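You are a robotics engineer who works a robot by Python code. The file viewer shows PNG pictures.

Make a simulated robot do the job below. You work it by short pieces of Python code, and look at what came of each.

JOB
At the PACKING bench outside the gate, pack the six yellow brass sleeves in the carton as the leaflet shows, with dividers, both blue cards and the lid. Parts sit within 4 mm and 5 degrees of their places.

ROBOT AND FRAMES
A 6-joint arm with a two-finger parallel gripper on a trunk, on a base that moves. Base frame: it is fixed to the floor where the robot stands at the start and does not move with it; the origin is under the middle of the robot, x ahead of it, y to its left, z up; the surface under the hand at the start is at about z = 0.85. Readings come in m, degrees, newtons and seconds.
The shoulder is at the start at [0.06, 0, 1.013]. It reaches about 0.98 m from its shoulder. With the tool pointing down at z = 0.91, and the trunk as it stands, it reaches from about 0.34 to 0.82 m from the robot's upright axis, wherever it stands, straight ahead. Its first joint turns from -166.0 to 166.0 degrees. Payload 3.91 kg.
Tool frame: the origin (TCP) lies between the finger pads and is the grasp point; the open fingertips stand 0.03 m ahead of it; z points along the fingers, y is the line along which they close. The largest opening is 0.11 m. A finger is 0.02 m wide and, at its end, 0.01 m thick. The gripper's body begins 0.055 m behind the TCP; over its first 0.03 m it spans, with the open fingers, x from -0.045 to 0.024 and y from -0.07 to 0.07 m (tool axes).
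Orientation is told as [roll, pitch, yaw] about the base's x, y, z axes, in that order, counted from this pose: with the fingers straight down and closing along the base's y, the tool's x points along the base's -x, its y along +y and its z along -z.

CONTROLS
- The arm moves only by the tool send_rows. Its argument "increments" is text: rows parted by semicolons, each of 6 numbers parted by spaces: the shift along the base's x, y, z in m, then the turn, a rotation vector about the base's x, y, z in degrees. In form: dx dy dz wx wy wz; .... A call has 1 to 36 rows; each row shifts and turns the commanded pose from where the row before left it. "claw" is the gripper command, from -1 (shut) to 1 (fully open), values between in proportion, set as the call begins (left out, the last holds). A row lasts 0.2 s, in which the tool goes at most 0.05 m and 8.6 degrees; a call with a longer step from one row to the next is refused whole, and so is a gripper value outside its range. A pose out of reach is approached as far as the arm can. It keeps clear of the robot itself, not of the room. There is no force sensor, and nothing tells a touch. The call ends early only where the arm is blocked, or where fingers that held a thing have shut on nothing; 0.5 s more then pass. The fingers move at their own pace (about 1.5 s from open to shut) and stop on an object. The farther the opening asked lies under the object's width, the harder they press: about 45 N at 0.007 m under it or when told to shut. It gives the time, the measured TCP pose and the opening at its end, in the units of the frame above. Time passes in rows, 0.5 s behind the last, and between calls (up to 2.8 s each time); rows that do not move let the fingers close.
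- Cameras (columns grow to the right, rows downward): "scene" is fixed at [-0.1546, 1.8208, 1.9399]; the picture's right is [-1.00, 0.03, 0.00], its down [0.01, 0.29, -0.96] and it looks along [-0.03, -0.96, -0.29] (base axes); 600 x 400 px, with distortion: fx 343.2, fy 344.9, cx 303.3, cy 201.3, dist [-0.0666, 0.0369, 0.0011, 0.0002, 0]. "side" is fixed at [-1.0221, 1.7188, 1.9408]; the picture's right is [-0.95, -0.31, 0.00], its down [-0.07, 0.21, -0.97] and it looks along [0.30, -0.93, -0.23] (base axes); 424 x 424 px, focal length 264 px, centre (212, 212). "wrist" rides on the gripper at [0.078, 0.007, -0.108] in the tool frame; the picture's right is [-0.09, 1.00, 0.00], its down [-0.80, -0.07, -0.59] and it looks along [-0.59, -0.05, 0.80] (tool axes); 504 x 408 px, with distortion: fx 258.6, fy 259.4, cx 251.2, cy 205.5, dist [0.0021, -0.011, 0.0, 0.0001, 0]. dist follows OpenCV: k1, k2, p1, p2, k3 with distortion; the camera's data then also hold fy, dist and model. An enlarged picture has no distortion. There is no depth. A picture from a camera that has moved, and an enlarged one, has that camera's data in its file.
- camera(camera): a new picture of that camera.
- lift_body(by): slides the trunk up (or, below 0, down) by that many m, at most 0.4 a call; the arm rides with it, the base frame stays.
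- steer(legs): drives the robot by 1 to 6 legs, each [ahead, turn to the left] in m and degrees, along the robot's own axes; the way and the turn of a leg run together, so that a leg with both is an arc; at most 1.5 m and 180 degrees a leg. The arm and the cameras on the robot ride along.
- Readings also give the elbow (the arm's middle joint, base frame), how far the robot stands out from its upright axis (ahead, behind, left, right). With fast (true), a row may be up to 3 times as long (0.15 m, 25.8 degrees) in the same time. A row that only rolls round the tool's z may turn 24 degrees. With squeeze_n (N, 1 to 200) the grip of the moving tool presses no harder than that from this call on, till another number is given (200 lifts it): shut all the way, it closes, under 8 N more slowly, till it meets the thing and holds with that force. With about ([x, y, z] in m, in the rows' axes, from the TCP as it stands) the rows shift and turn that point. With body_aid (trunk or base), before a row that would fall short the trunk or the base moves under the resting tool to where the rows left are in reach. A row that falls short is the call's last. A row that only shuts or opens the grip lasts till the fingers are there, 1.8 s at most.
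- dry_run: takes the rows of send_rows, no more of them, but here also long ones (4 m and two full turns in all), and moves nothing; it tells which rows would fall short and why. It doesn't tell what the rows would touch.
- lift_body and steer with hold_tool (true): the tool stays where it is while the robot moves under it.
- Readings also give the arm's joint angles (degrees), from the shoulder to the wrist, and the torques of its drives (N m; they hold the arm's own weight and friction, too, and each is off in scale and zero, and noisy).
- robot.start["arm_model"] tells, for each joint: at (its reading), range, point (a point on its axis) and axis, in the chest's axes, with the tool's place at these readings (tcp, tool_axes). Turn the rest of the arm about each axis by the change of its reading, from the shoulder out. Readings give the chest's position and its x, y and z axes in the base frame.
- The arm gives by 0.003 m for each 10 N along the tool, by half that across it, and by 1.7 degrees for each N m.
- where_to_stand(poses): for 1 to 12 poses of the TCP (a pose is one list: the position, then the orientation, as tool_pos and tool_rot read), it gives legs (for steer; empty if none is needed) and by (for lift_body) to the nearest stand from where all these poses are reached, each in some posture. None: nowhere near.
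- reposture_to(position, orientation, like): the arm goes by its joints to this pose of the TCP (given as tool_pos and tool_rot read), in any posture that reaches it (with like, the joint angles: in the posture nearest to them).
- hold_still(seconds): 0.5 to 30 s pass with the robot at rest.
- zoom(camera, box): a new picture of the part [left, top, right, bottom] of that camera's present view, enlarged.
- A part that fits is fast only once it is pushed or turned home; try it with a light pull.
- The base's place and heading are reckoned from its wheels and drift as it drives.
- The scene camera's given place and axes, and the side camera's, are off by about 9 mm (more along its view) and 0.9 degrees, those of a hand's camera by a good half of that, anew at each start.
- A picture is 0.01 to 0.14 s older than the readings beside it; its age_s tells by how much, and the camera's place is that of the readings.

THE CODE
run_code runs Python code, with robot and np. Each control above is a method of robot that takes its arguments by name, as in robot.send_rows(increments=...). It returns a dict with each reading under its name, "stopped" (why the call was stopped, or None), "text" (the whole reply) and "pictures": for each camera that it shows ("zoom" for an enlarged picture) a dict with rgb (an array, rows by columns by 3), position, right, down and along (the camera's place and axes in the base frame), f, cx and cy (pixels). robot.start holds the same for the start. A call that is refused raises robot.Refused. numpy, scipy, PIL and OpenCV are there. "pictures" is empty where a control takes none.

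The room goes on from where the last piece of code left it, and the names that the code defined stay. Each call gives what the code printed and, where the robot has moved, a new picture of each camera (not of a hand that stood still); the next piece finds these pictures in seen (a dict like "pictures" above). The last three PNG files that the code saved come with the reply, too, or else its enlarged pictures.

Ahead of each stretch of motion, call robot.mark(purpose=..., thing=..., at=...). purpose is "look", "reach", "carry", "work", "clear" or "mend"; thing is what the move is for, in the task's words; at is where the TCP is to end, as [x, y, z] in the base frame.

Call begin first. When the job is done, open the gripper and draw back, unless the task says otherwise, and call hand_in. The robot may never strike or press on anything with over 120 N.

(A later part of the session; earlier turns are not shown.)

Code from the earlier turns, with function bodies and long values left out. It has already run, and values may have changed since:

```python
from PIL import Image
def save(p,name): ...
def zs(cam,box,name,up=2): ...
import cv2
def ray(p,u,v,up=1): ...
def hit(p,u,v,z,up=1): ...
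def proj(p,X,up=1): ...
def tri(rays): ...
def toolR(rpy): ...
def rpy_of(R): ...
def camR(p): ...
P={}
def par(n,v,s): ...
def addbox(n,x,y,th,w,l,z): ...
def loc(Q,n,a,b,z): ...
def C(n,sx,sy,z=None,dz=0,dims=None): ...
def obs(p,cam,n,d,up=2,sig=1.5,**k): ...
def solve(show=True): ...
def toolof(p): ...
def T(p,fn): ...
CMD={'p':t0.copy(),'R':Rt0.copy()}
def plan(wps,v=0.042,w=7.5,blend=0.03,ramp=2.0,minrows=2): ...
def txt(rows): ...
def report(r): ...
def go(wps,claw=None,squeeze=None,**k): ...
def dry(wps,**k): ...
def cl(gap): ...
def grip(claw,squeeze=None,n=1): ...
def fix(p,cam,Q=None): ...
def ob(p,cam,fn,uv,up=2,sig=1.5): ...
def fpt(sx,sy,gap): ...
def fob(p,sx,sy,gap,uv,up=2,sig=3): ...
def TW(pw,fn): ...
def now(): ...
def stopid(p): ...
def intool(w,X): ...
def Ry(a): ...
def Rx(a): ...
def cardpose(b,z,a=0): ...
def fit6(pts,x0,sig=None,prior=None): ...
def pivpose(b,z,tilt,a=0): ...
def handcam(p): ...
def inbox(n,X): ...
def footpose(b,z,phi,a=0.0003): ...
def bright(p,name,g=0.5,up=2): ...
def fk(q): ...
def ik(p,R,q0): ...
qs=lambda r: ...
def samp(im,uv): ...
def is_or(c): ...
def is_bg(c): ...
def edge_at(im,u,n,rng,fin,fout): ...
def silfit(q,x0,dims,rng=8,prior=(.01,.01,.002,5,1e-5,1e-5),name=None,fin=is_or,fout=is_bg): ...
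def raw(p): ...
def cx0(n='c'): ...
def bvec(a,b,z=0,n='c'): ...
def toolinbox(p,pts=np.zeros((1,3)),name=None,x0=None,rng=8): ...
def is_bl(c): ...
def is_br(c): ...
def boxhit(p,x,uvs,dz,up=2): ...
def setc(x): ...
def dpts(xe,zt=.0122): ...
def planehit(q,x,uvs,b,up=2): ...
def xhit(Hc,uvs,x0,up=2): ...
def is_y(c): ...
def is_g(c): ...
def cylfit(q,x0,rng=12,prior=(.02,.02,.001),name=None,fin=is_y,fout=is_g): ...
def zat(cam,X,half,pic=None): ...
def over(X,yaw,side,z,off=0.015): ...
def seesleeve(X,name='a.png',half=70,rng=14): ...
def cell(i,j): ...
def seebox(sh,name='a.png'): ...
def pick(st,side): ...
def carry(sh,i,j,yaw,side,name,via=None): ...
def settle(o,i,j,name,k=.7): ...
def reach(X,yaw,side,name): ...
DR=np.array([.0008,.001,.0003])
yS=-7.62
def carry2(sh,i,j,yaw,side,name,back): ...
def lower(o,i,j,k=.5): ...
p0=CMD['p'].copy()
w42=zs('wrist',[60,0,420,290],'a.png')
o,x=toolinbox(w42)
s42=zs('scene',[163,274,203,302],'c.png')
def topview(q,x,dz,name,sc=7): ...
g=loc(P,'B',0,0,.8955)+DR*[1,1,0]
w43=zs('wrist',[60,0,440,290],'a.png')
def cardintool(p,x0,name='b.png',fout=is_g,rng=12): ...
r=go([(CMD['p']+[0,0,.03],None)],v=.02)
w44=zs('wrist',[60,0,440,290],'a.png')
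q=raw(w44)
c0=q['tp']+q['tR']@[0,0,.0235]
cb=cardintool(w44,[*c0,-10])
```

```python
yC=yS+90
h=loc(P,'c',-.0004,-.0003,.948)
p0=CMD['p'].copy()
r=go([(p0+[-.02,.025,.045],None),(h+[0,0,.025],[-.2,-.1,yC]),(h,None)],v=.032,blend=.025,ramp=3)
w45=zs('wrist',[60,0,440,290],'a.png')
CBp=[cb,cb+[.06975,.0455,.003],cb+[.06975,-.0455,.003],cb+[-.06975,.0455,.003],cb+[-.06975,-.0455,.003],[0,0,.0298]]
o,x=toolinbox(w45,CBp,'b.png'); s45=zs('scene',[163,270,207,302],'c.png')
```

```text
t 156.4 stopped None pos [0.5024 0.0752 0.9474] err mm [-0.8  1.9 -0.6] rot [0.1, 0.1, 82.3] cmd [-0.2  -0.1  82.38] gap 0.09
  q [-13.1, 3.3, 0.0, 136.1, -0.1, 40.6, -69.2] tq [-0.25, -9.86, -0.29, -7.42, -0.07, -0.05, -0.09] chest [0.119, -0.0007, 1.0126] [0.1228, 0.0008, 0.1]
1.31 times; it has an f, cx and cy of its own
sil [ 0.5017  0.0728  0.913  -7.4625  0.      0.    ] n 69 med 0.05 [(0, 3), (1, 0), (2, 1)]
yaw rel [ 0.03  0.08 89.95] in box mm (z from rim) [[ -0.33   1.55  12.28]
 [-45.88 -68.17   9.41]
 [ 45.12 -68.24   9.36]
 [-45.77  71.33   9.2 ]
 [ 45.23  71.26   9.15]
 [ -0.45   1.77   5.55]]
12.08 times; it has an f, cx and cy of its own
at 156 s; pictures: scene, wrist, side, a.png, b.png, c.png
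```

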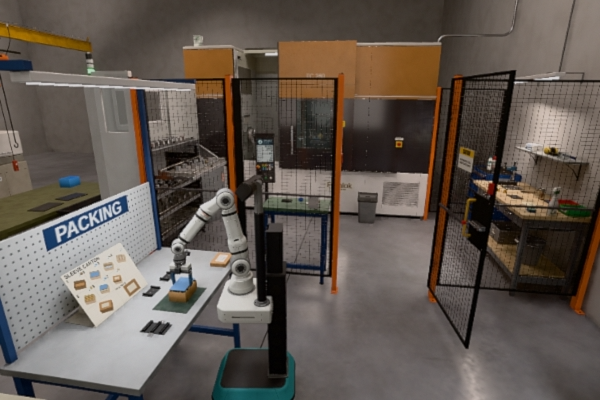

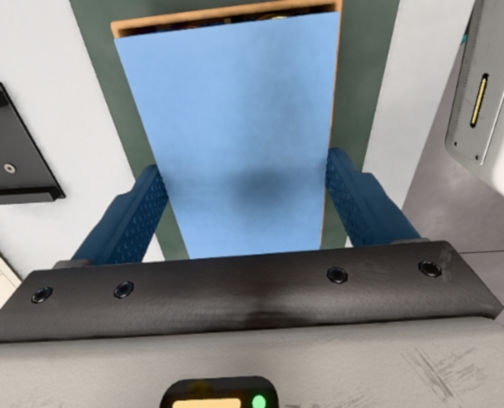

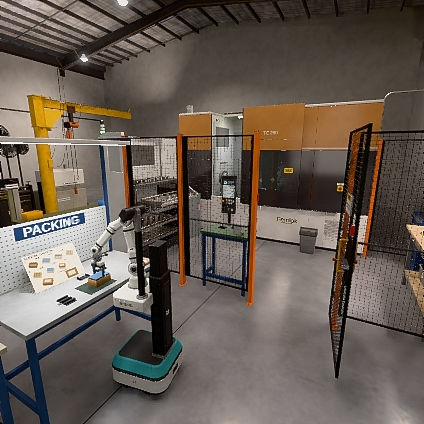

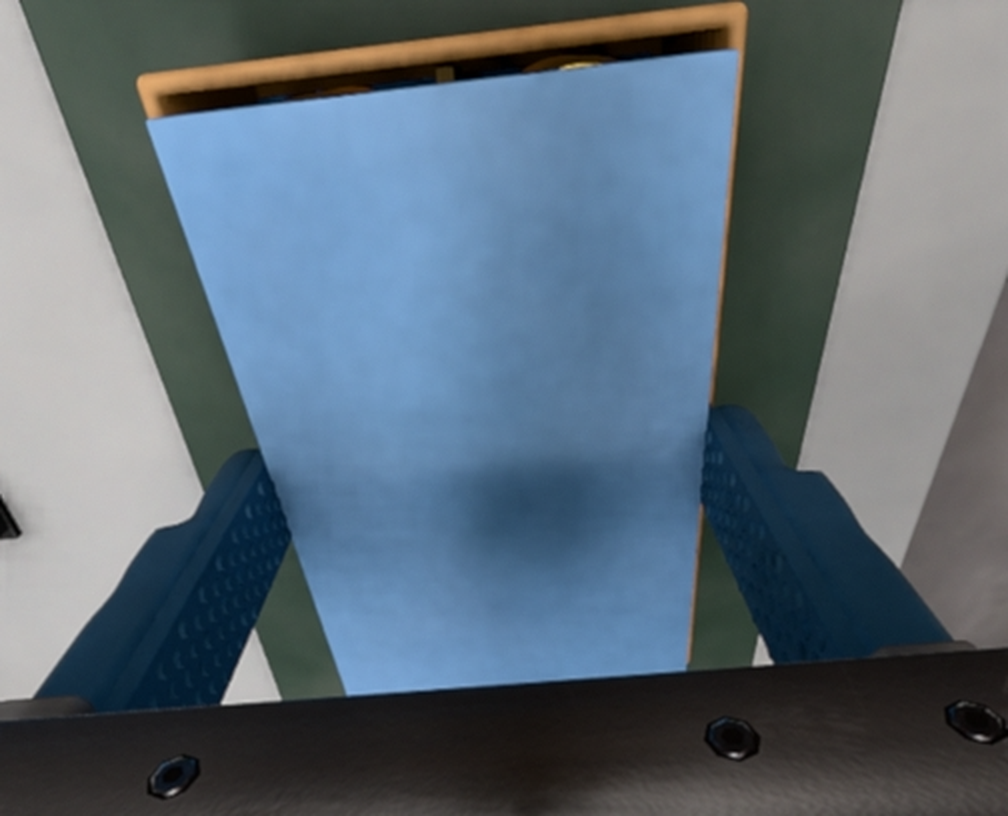

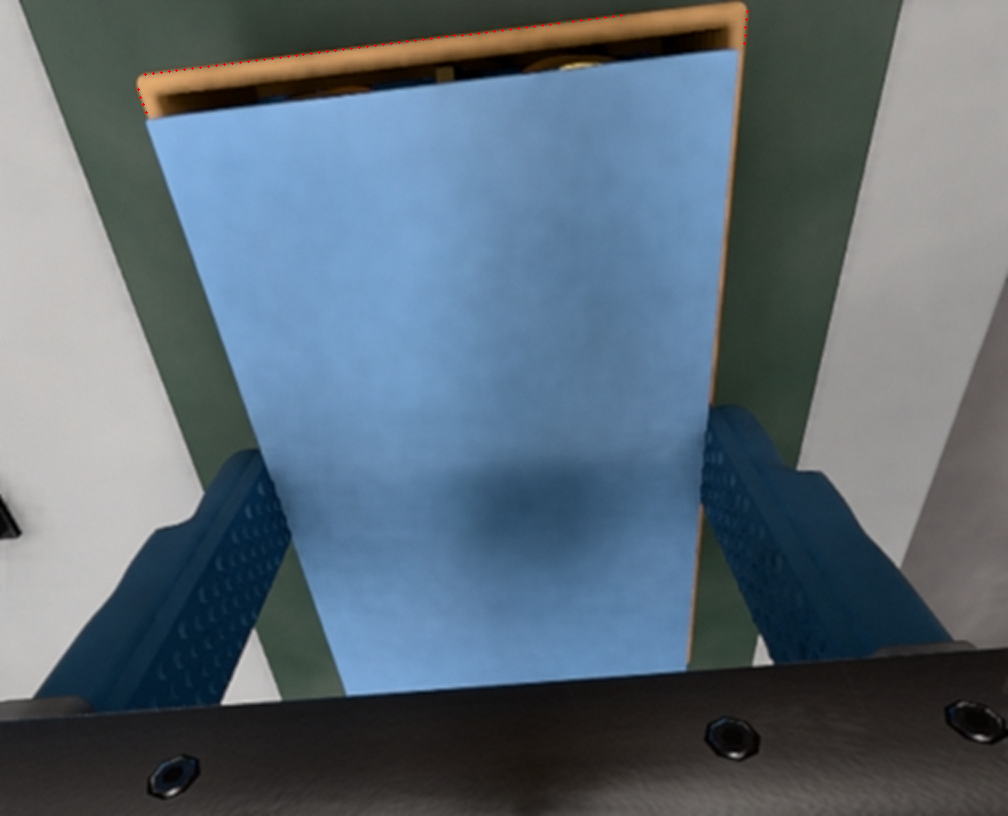

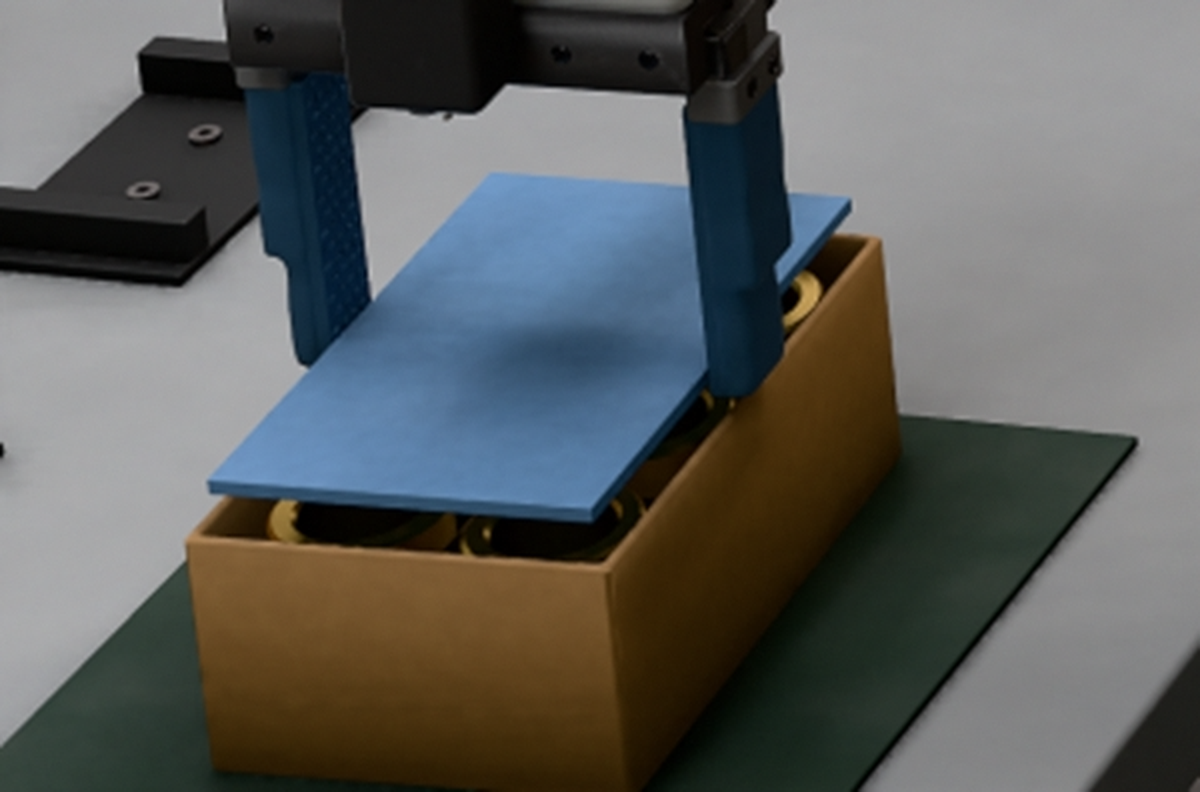

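```python
r=go([(CMD['p']+bvec(.0002,-.0012,-.0045),None)],minrows=2,ramp=1)
w46=zs('wrist',[60,0,440,290],'a.png'); o,x=toolinbox(w46,CBp)
```

```text
t 157.3 stopped None pos [0.5023 0.0752 0.946 ] err mm [-0.9  3.2  2.5] rot [0.0, 0.1, 82.3] cmd [-0.2  -0.1  82.38] gap 0.09
  q [-13.0, 3.8, 0.0, 136.4, -0.1, 39.7, -69.3] tq [-0.07, -8.73, -0.42, -7.53, -0.08, -0.13, -0.1] chest [0.1189, -0.0007, 1.0126] [0.1228, 0.0008, 0.1]
1.31 times; it has an f, cx and cy of its own
sil [ 0.5016  0.0727  0.9134 -7.5217  0.      0.    ] n 133 med 0.06 [(0, 3), (1, 0), (2, 1)]
yaw rel [-0.09  0.05 89.96] in box mm (z from rim) [[ -0.28   0.61   8.21]
 [-45.82 -69.11   5.2 ]
 [ 45.18 -69.17   5.33]
 [-45.72  70.39   5.08]
 [ 45.28  70.33   5.22]
 [ -0.39   0.84   1.48]]
at 157 s; pictures: scene, wrist, side, a.png
```

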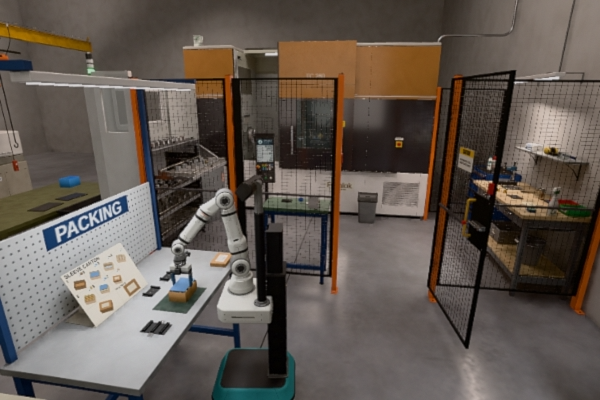

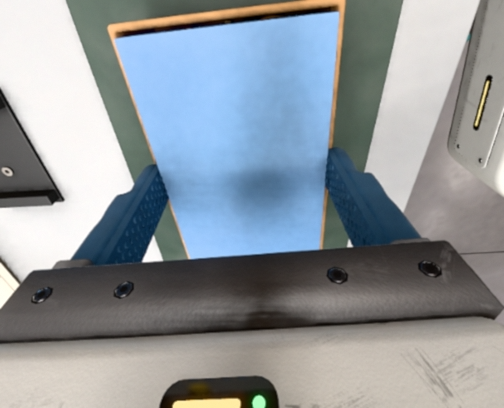

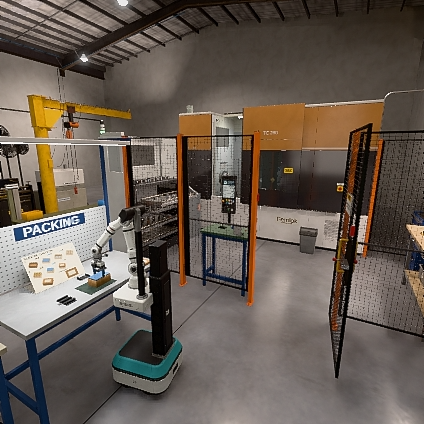

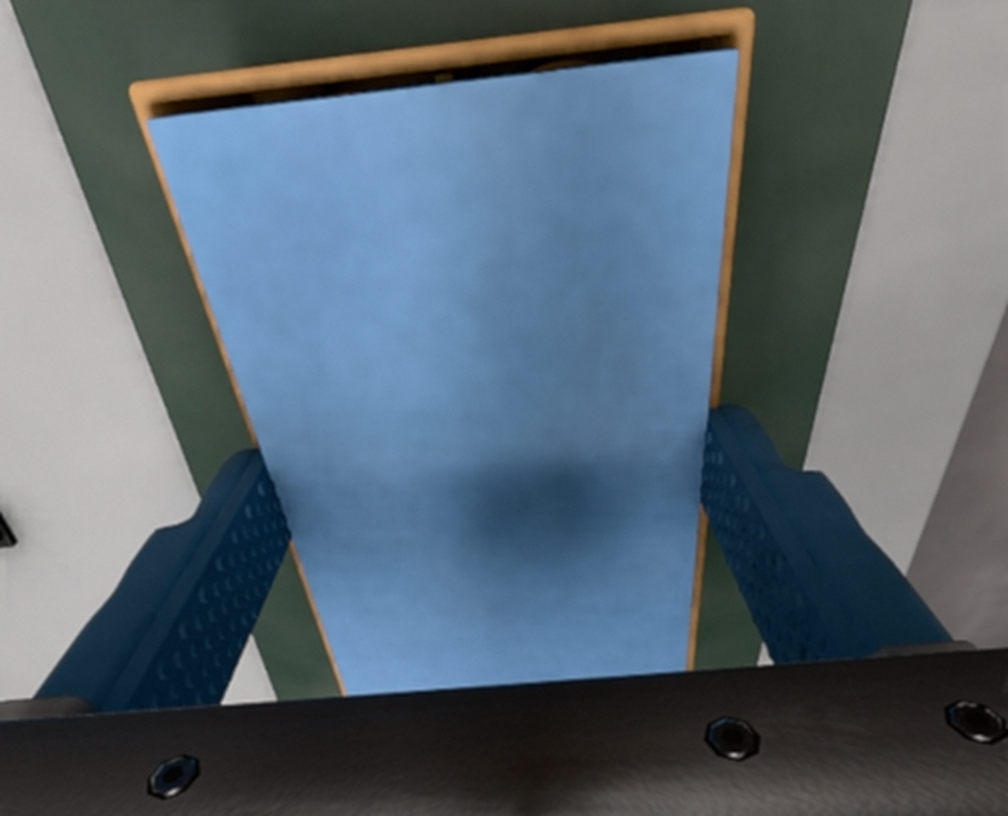

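```python
robot.mark(purpose='clear',thing='second blue card',at=(CMD['p']+[0,0,.03]).tolist())
r=grip(1,squeeze=200)
w47=zs('wrist',[60,0,440,290],'a.png'); o,x=toolinbox(w47); s47=zs('scene',[163,270,207,302],'c.png')
y=silfit(raw(w47),[x[0],x[1],x[2]-.005,x[3]],(.091,.1395,.003),fin=is_bl,fout=lambda c:(c[...,0]>c[...,2])|(c.max(-1)<40),prior=(.01,.01,.004,5,1e-5,1e-5)); print((y-x)[:4])
print(r['text'])
```

```text
t 158.0 stopped None pos [0.5024 0.0752 0.9457] err mm [-0.8  3.2  2.2] rot [0.0, 0.1, 82.3] cmd [-0.2  -0.1  82.38] gap 0.11
  q [-13.0, 3.8, 0.0, 136.5, -0.1, 39.7, -69.3] tq [0.01, -9.39, -0.31, -7.28, -0.02, -0.03, -0.11] chest [0.1189, -0.0007, 1.0126] [0.1229, 0.0008, 0.1]
1.31 times; it has an f, cx and cy of its own
sil [ 0.5016  0.0727  0.9133 -7.5577  0.      0.    ] n 230 med 0.07 [(0, 3), (1, 0), (2, 1)]
yaw rel [-0.08  0.05 90.  ] in box mm (z from rim) [[-0.44  0.88 31.02]]
12.08 times; it has an f, cx and cy of its own
sil [ 0.5015  0.0732  0.9107 -7.6624 -0.      0.    ] n 249 med 0.13 [(0, 3), (2, 1), (3, 2), (5, 4)]
[-0.0001  0.0005 -0.0026 -0.1047]
time_s: 158.0
tool_pos: [0.5024, 0.0752, 0.9457]
tool_rot: [0.0, 0.1, 82.3]
finger_gap: 0.11
joint angles: [-13.0, 3.8, 0.0, 136.5, -0.1, 39.7, -69.3]
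joint torques: [0.01, -9.39, -0.31, -7.28, -0.02, -0.03, -0.11]
elbow: [0.2438, 0.0135, 1.4083]
joints allow a turn about the tool's z of: [240.0, -100.0]
trunk travel left (down, up): [-0.438, 0.172]
robot x, y, heading: [0.1229, 0.0008, 0.1]
stands out: [0.453, 0.26, 0.263, 0.263]
chest position: [0.1189, -0.0007, 1.0126]
chest axes: [[1.0, 0.001, 0.0], [-0.001, 1.0, 0.0], [0.0, 0.0, 1.0]]
at 158 s; pictures: scene, wrist, side, a.png, c.png
```

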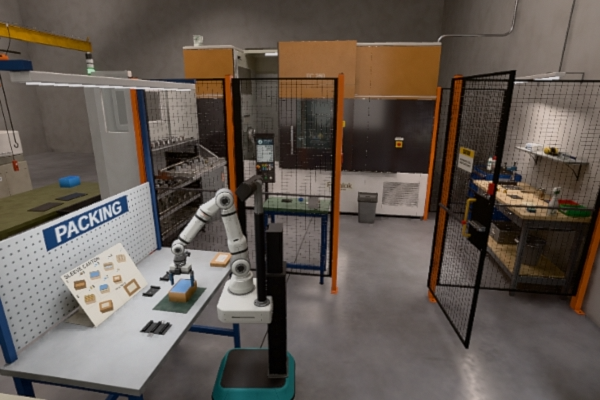

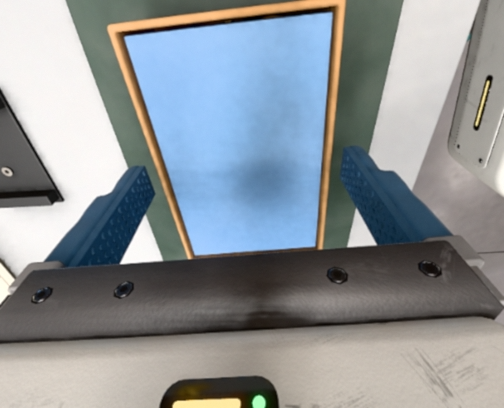

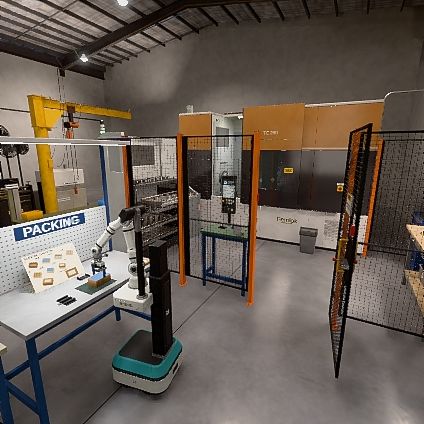

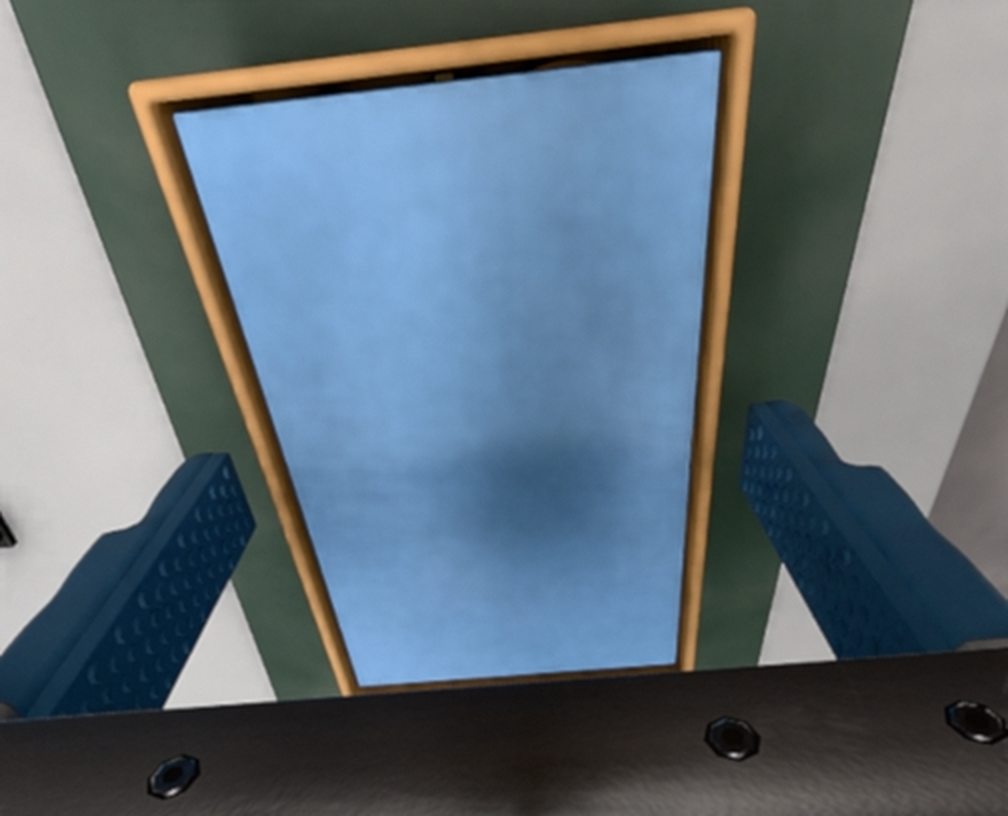

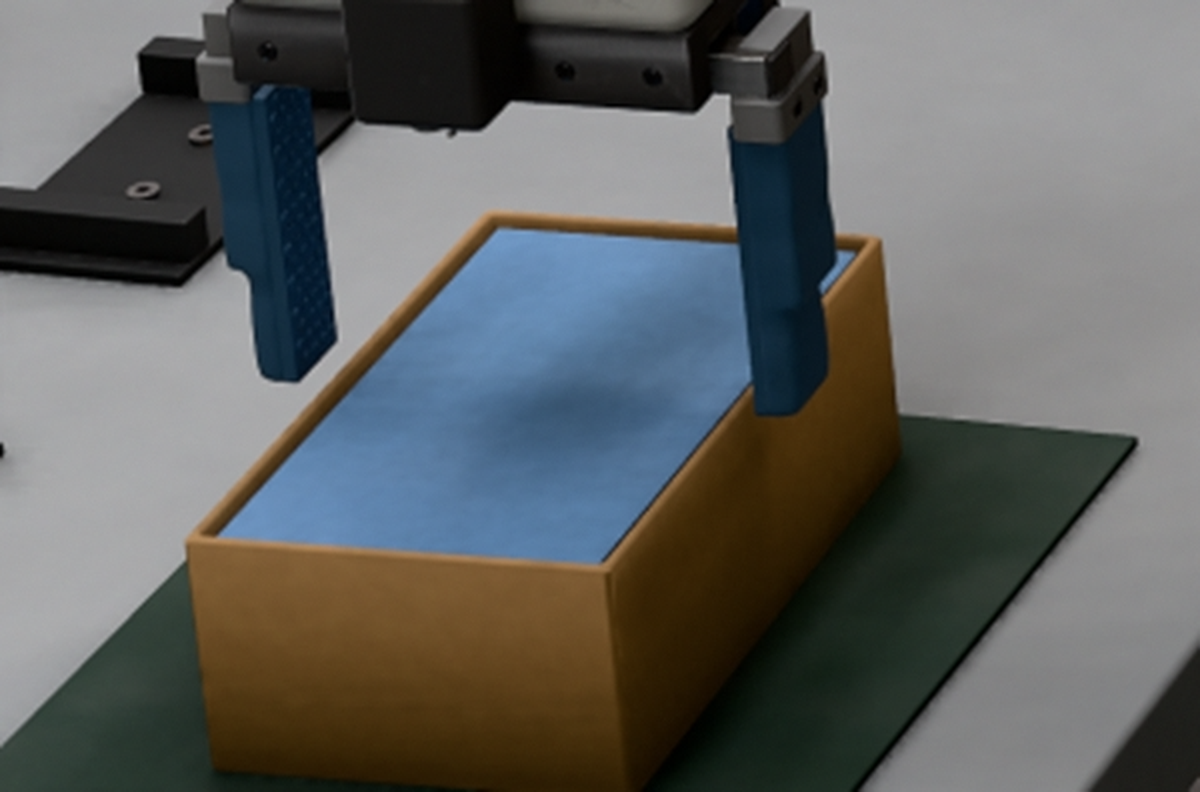

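```python
g=loc(P,'lid',0,0,.8756+.0298+.008)+DR
yL=np.degrees(P['lid_th'])+90
robot.mark(purpose='reach',thing='lid',at=[g[0],g[1],.892])
p0=CMD['p'].copy()
wp=[(p0+[0,0,.022],None),([.485,-.17,.965],[-.1,-.1,yL]),(g+[0,0,.03],[0,0,yL]),(g,None)]
dry(wp+[(g-[0,0,.025],None)],v=.04,blend=.04,ramp=3)
r=go(wp,v=.04,blend=.04,ramp=3)
w48=zs('wrist',[50,0,450,290],'a.png')
def lidintool(p,x0=None,name='b.png',rng=12,pl=1e-5):
    q=raw(p); y=silfit(q,x0 if x0 is not None else [g[0],g[1],.876,yL-90],(.109,.1575,.025),rng=rng,name=name,prior=(.01,.01,.003,5,1e-5,pl),fout=lambda c:is_g(c)|is_bg(c)); c=(y[:3]-q['tp'])@q['tR']; print('lid in tool',np.round(c*1000,2),'yaw',np.round(rpy_of(q['tR'])-[0,0,y[3]],2)); return c,y
lc,y=lidintool(w48,pl=.01)
s48=zs('scene',[195,235,250,275],'c.png')
```

```text
17 every row is in reach
t 161.6 stopped None pos [ 0.3685 -0.3519  0.9112] err mm [-1.9 -0.  -2.5] rot [0.3, -0.1, 81.5] cmd [ 0.    0.   81.75] gap 0.11
  q [61.8, 15.7, 0.0, 126.9, -0.3, 37.6, -143.0] tq [-0.47, -13.86, -0.3, -6.71, -0.09, -0.11, -0.05] chest [0.1189, -0.0007, 1.0126] [0.1228, 0.0008, 0.1]
1.24 times; it has an f, cx and cy of its own
sil [ 0.3704 -0.3523  0.8772 -7.9745  0.      0.0002] n 199 med 0.13 [(0, 3), (1, 0), (2, 1)]
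lid in tool [-0.31 -2.29 35.01] yaw [ 0.23  0.04 89.48]
9.82 times; it has an f, cx and cy of its own
at 162 s; pictures: scene, wrist, side, a.png, b.png, c.png
```

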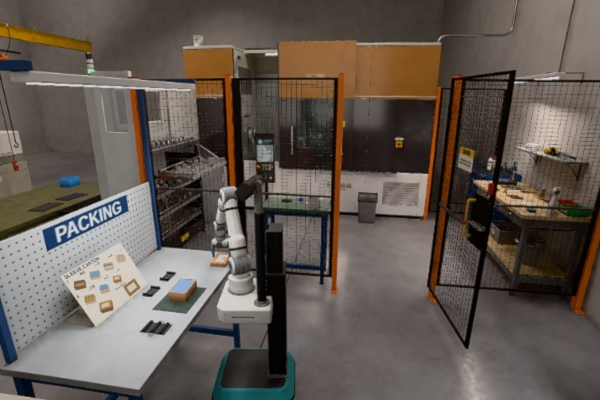

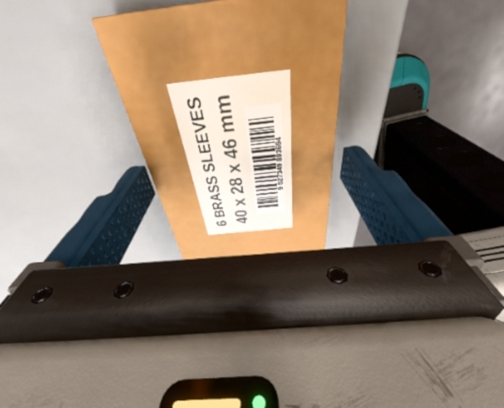

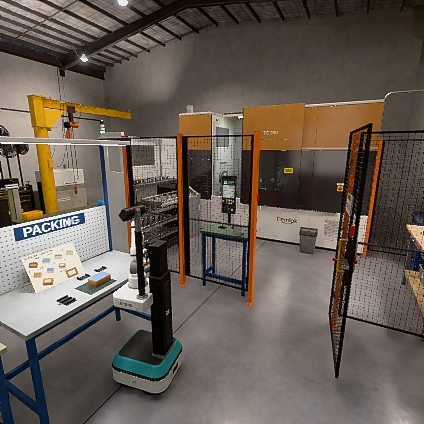

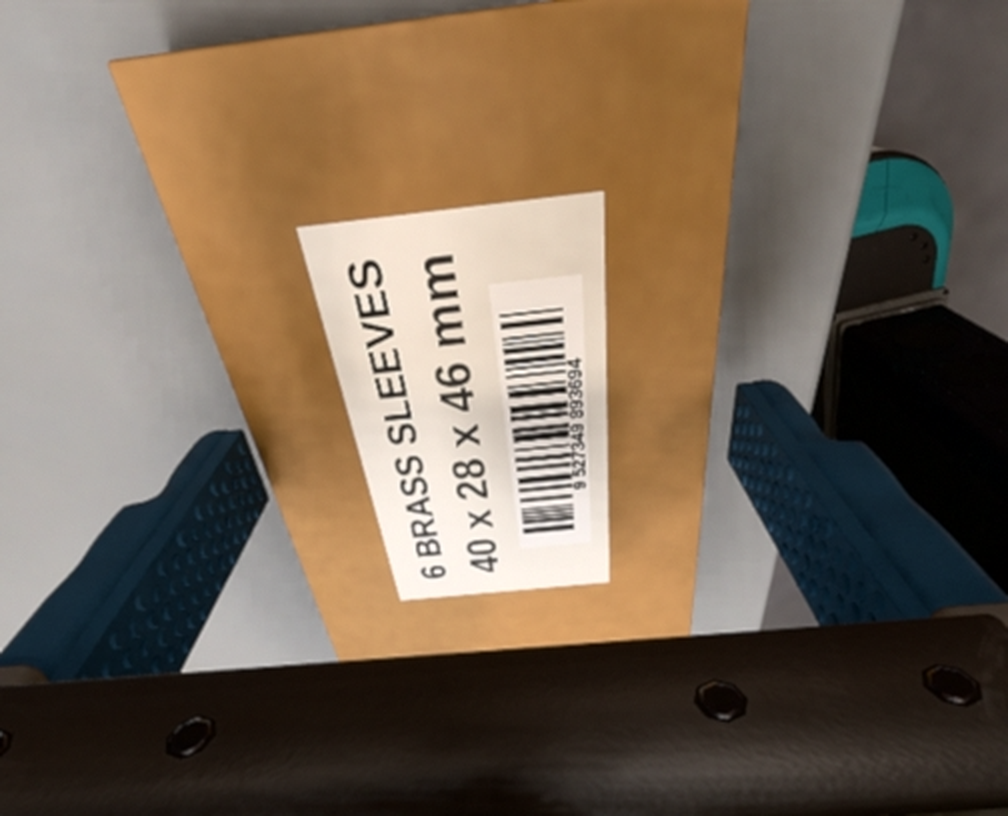

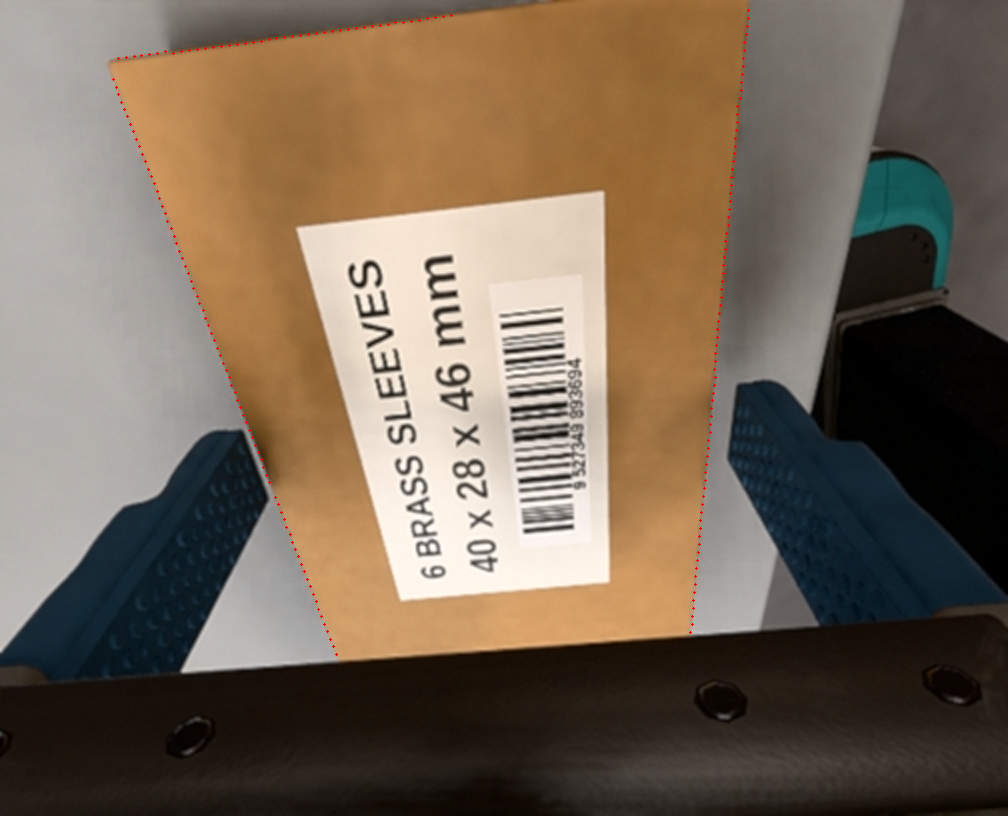

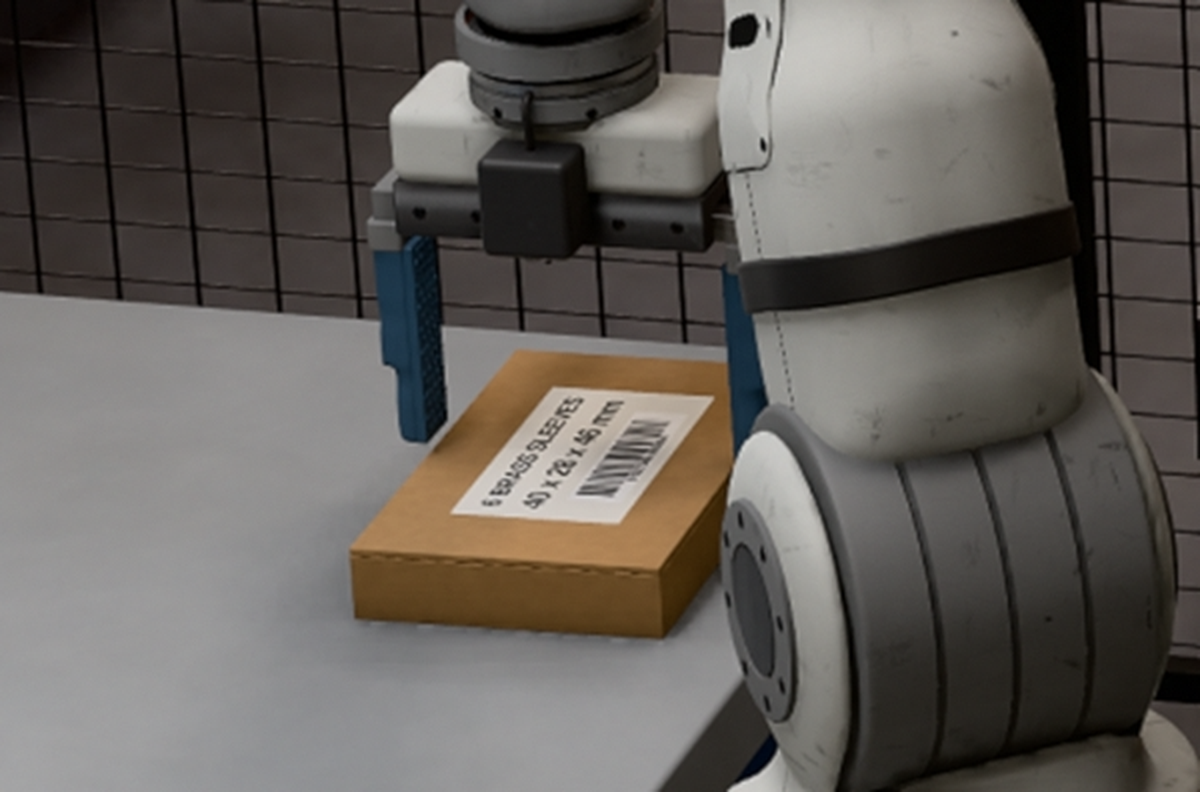

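```python
r=go([(CMD['p']+CMD['R']@[-.0002,-.0018,.0033],[-.15,0,yL+.3])],minrows=2,ramp=1)
w49=zs('wrist',[50,0,450,290],'a.png'); lc,y=lidintool(w49,name=None)
fa=zs('wrist',[110,145,194,213],'b.png');fb=zs('wrist',[300,125,384,193],'c.png')
```

```text
t 162.4 stopped None pos [ 0.3705 -0.352   0.9094] err mm [-1.7 -0.1 -1. ] rot [0.2, 0.0, 82.1] cmd [-0.15  0.   82.05] gap 0.11
  q [61.5, 16.2, 0.0, 126.8, -0.3, 37.2, -143.2] tq [-0.38, -14.11, -0.41, -6.77, 0.04, -0.16, -0.04] chest [0.1189, -0.0008, 1.0126] [0.1228, 0.0008, 0.1]
1.24 times; it has an f, cx and cy of its own
sil [ 0.3697 -0.3524  0.8759 -7.9768 -0.      0.    ] n 199 med 0.12 [(0, 3), (1, 0), (2, 1)]
lid in tool [-0.39  0.36 32.3 ] yaw [ 0.28 -0.01 89.99]
5.99 times; it has an f, cx and cy of its own
6.00 times; it has an f, cx and cy of its own
at 162 s; pictures: scene, wrist, side, a.png, b.png, c.png
```

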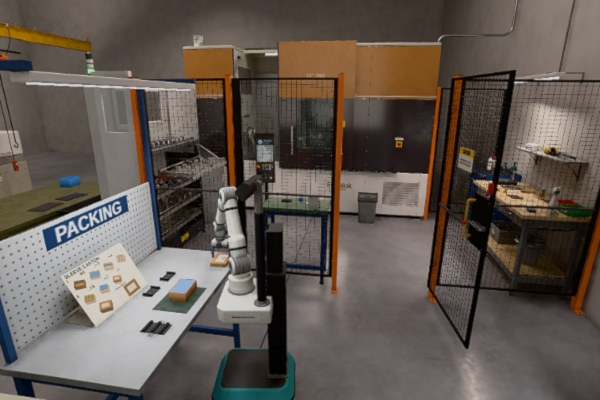

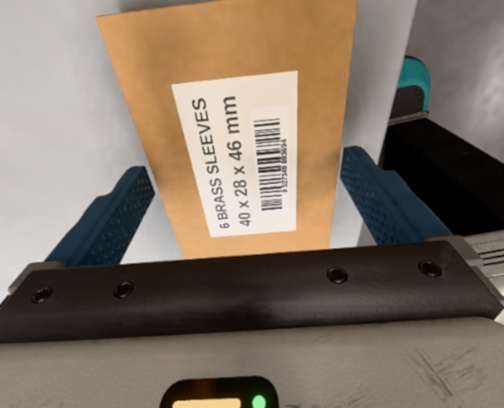

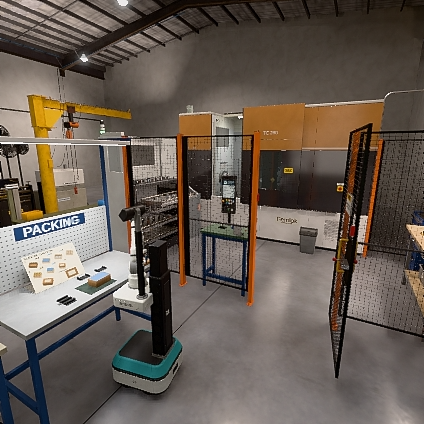

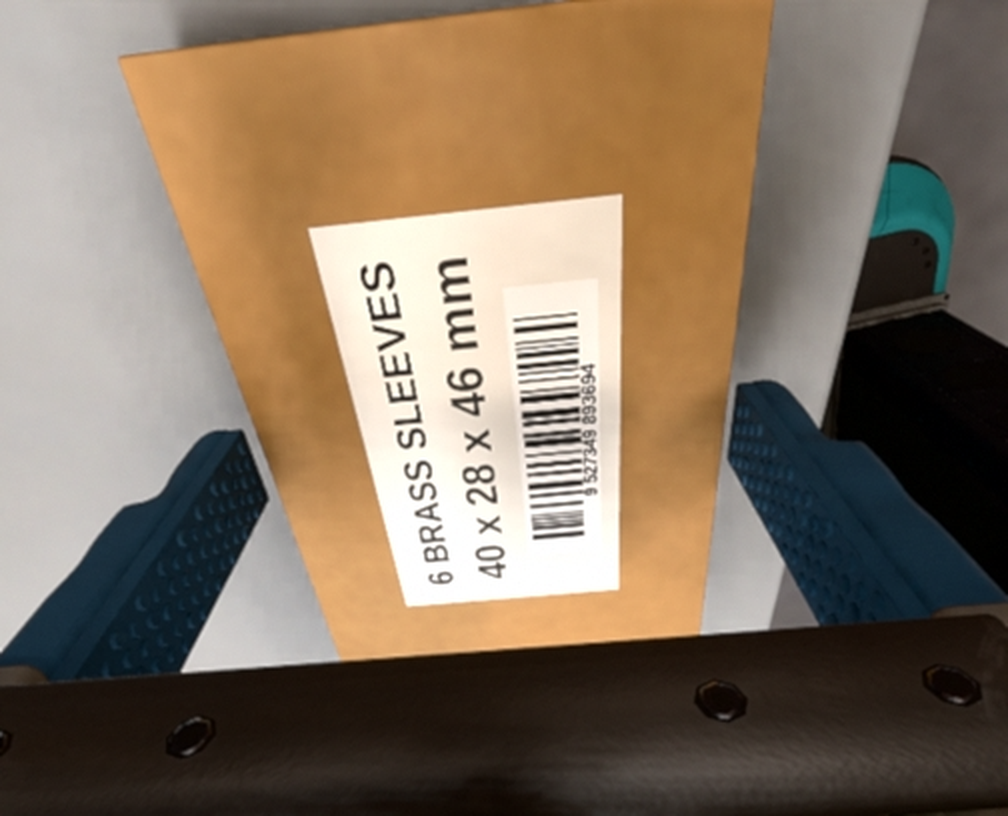

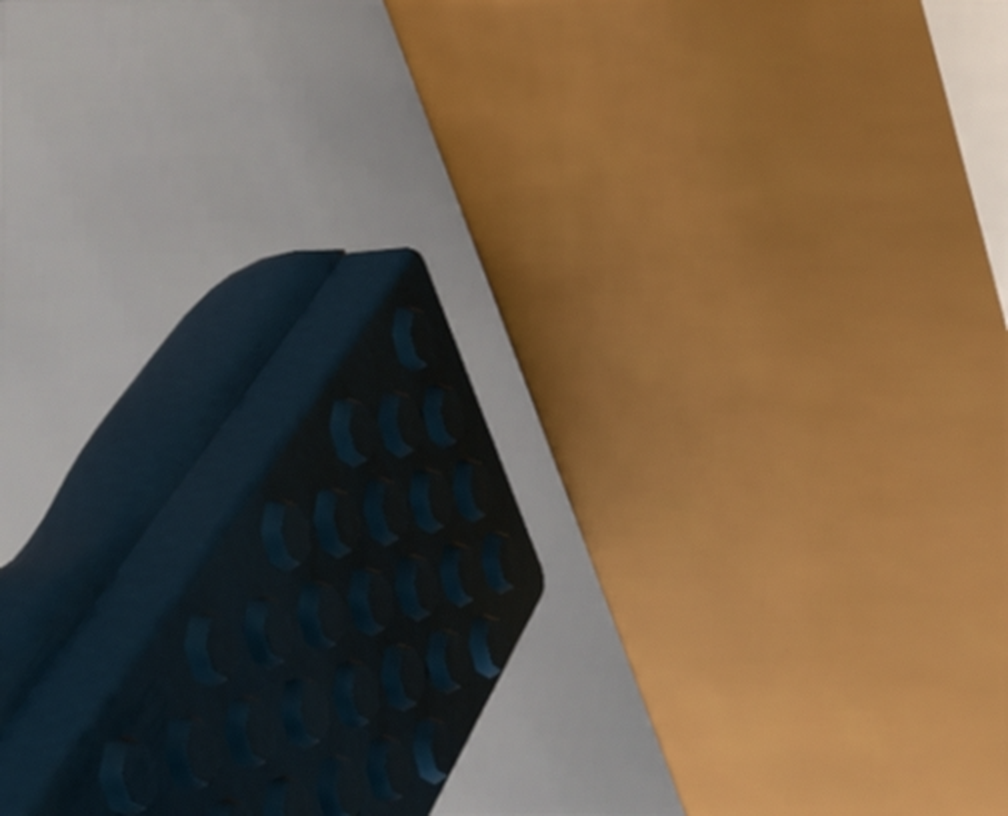

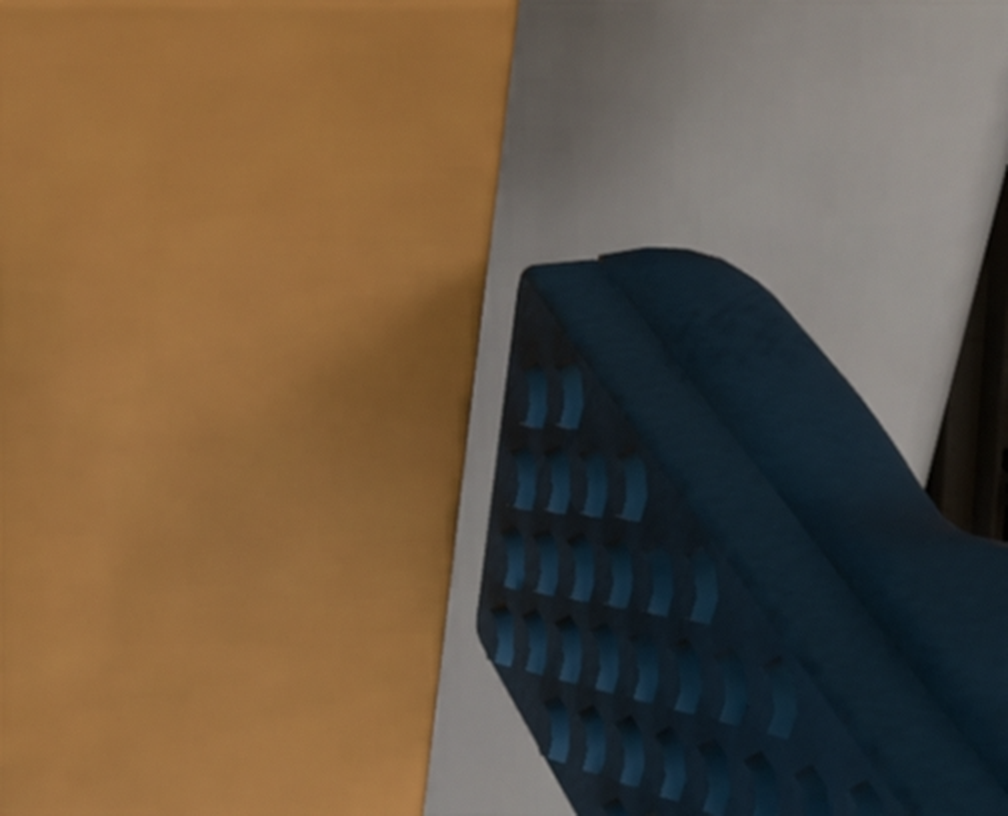

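```python
print(CMD)
print(now())
p=robot.camera(camera='wrist')
print(p['text'])
from PIL import Image
Image.fromarray(p['pictures']['wrist']['rgb']).resize((1008,816)).save('a.png')
```

```text
{'p': array([ 0.3722, -0.3519,  0.9104]), 'R': array([[-0.1383, -0.9904,  0.0026],
       [-0.9904,  0.1383, -0.0004],
       [-0.    , -0.0026, -1.    ]])}
cam-tool [ 0.3702 -0.3529  0.9082] err [-2.  -1.  -2.2] [ 0.28 -0.01 82.01]
{'position': array([ 0.3532, -0.4293,  1.0169]), 'right': array([-0.9741,  0.2259,  0.0047]), 'down': array([0.1843, 0.7821, 0.5952]), 'along': array([ 0.1307,  0.5807, -0.8035]), 'f': 258.6, 'cx': 251.2, 'cy': 205.5, 'fy': 259.4, 'dist': array([ 0.0021, -0.011 ,  0.    ,  0.0001,  0.    ]), 'model': 'radial', 'age_s': 0.05, 'rgb': array([[[218, 212, 207],
        [218, 213, 207],
        [217, 211, 206],
        ...,
        [130, 121, 116],
        [131, 121, 116],
        [132, 122, 117]],

       [[217, 211, 208],
        [217, 211, 207],
        [216, 211, 206],
        ...,
        [130, 121, 115],
        [130, 121, 116],
        [132, 123, 118]],

       [[216, 211, 208],
        [215, 209, 206],
        [215, 209, 206],
        ...,
        [129, 121, 116],
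        [131, 122, 117],
        [134, 124, 119]],

       ...,

       [[161, 149, 134],
        [162, 149, 135],
        [162, 148, 134],
        ...,
        [156, 142, 127],
        [155, 141, 126],
        [154, 139, 125]],

       [[163, 149, 134],
        [163, 149, 134],
        [164, 150, 135],
        ...,
        [158, 144, 129],
        [157, 142, 127],
        [156, 141, 127]],

       [[162, 147, 133],
        [163, 149, 135],
        [166, 152, 137],
        ...,
        [158, 143, 128],
        [161, 145, 131],
        [160, 145, 129]]], shape=(408, 504, 3), dtype=uint8)}
taken
at 162 s; pictures: a.png
```

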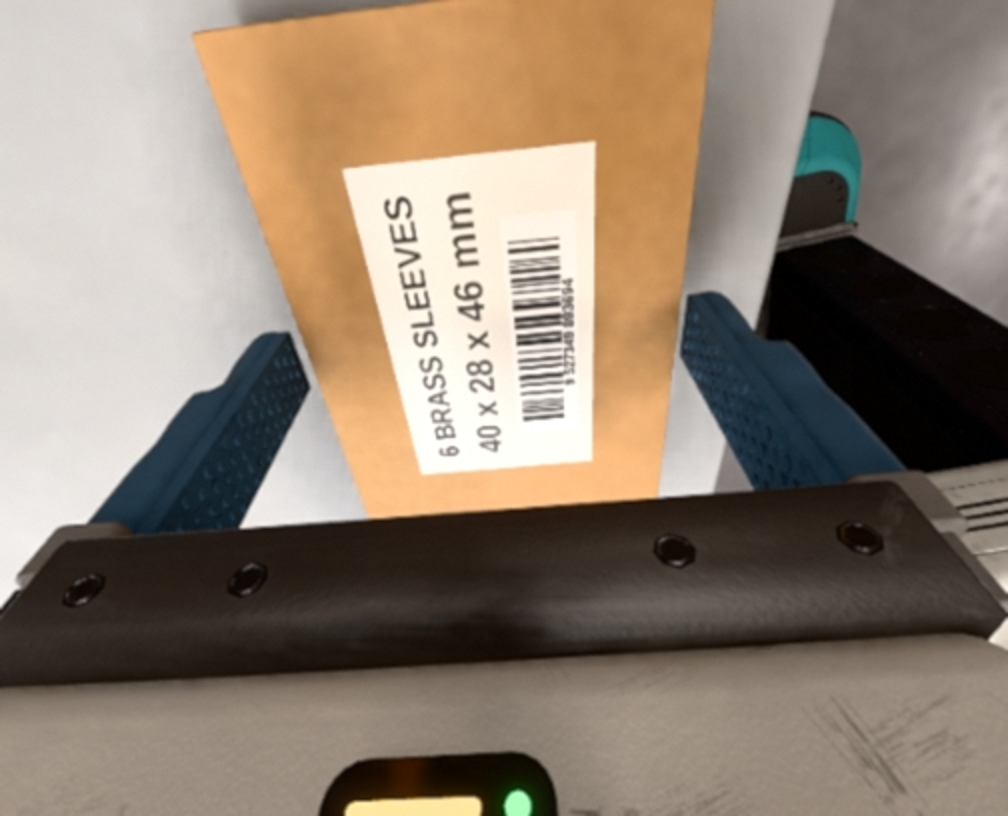

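```python
zs('wrist',[115,150,185,210],'a.png');zs('wrist',[305,130,375,190],'b.png');None
```

```text
6.82 times; it has an f, cx and cy of its own
6.82 times; it has an f, cx and cy of its own
at 162 s; pictures: a.png, b.png
```

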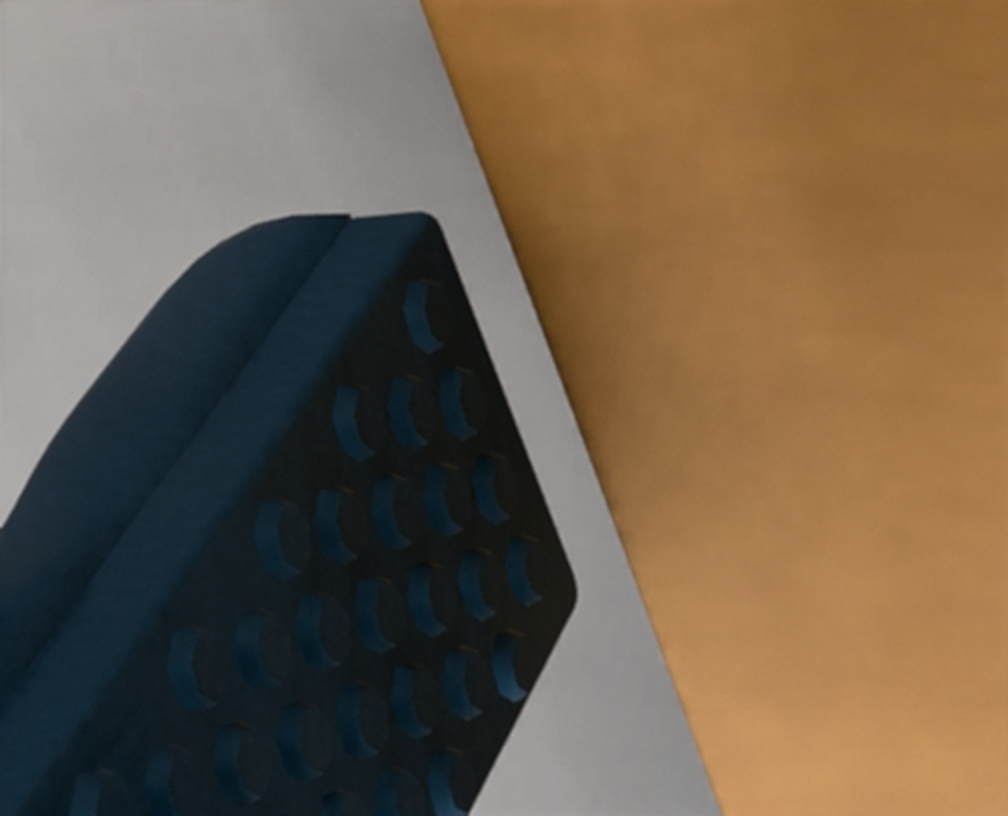

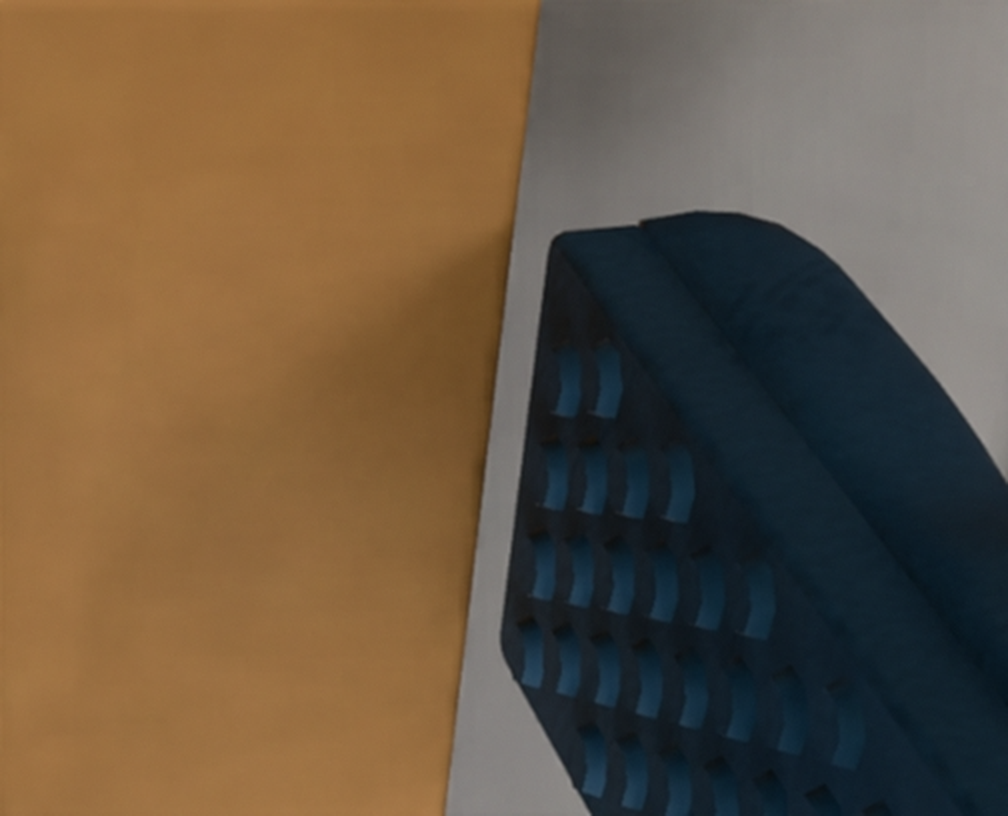

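```python
robot.mark(purpose='reach',thing='lid',at=[0.3703,-0.3523,0.890])
t=CMD['p']+np.array([-0.0002,0,-0.007])
r=go([(t,None)],v=0.003,ramp=1)
pz=zs('wrist',[60,0,440,290],'a.png')
lidintool(pz)
```

```text
t 163.5 stopped None pos [ 0.3704 -0.3517  0.9023] err mm [-1.6  0.2 -1.1] rot [0.4, 0.0, 82.1] cmd [-0.15  0.   82.05] gap 0.11
  q [61.3, 17.0, 0.0, 127.0, -0.4, 36.2, -142.9] tq [0.21, -14.37, -0.26, -6.78, 0.04, -0.14, -0.13] chest [0.1189, -0.0008, 1.0125] [0.1228, 0.0008, 0.1]
1.31 times; it has an f, cx and cy of its own
sil [ 0.3709 -0.354   0.8768 -8.1478  0.      0.    ] n 182 med 0.14 [(0, 3), (1, 0), (2, 1)]
lid in tool [ 0.76  0.12 25.66] yaw [ 0.37 -0.01 90.06]
at 164 s; pictures: scene, wrist, side, a.png, b.png
```

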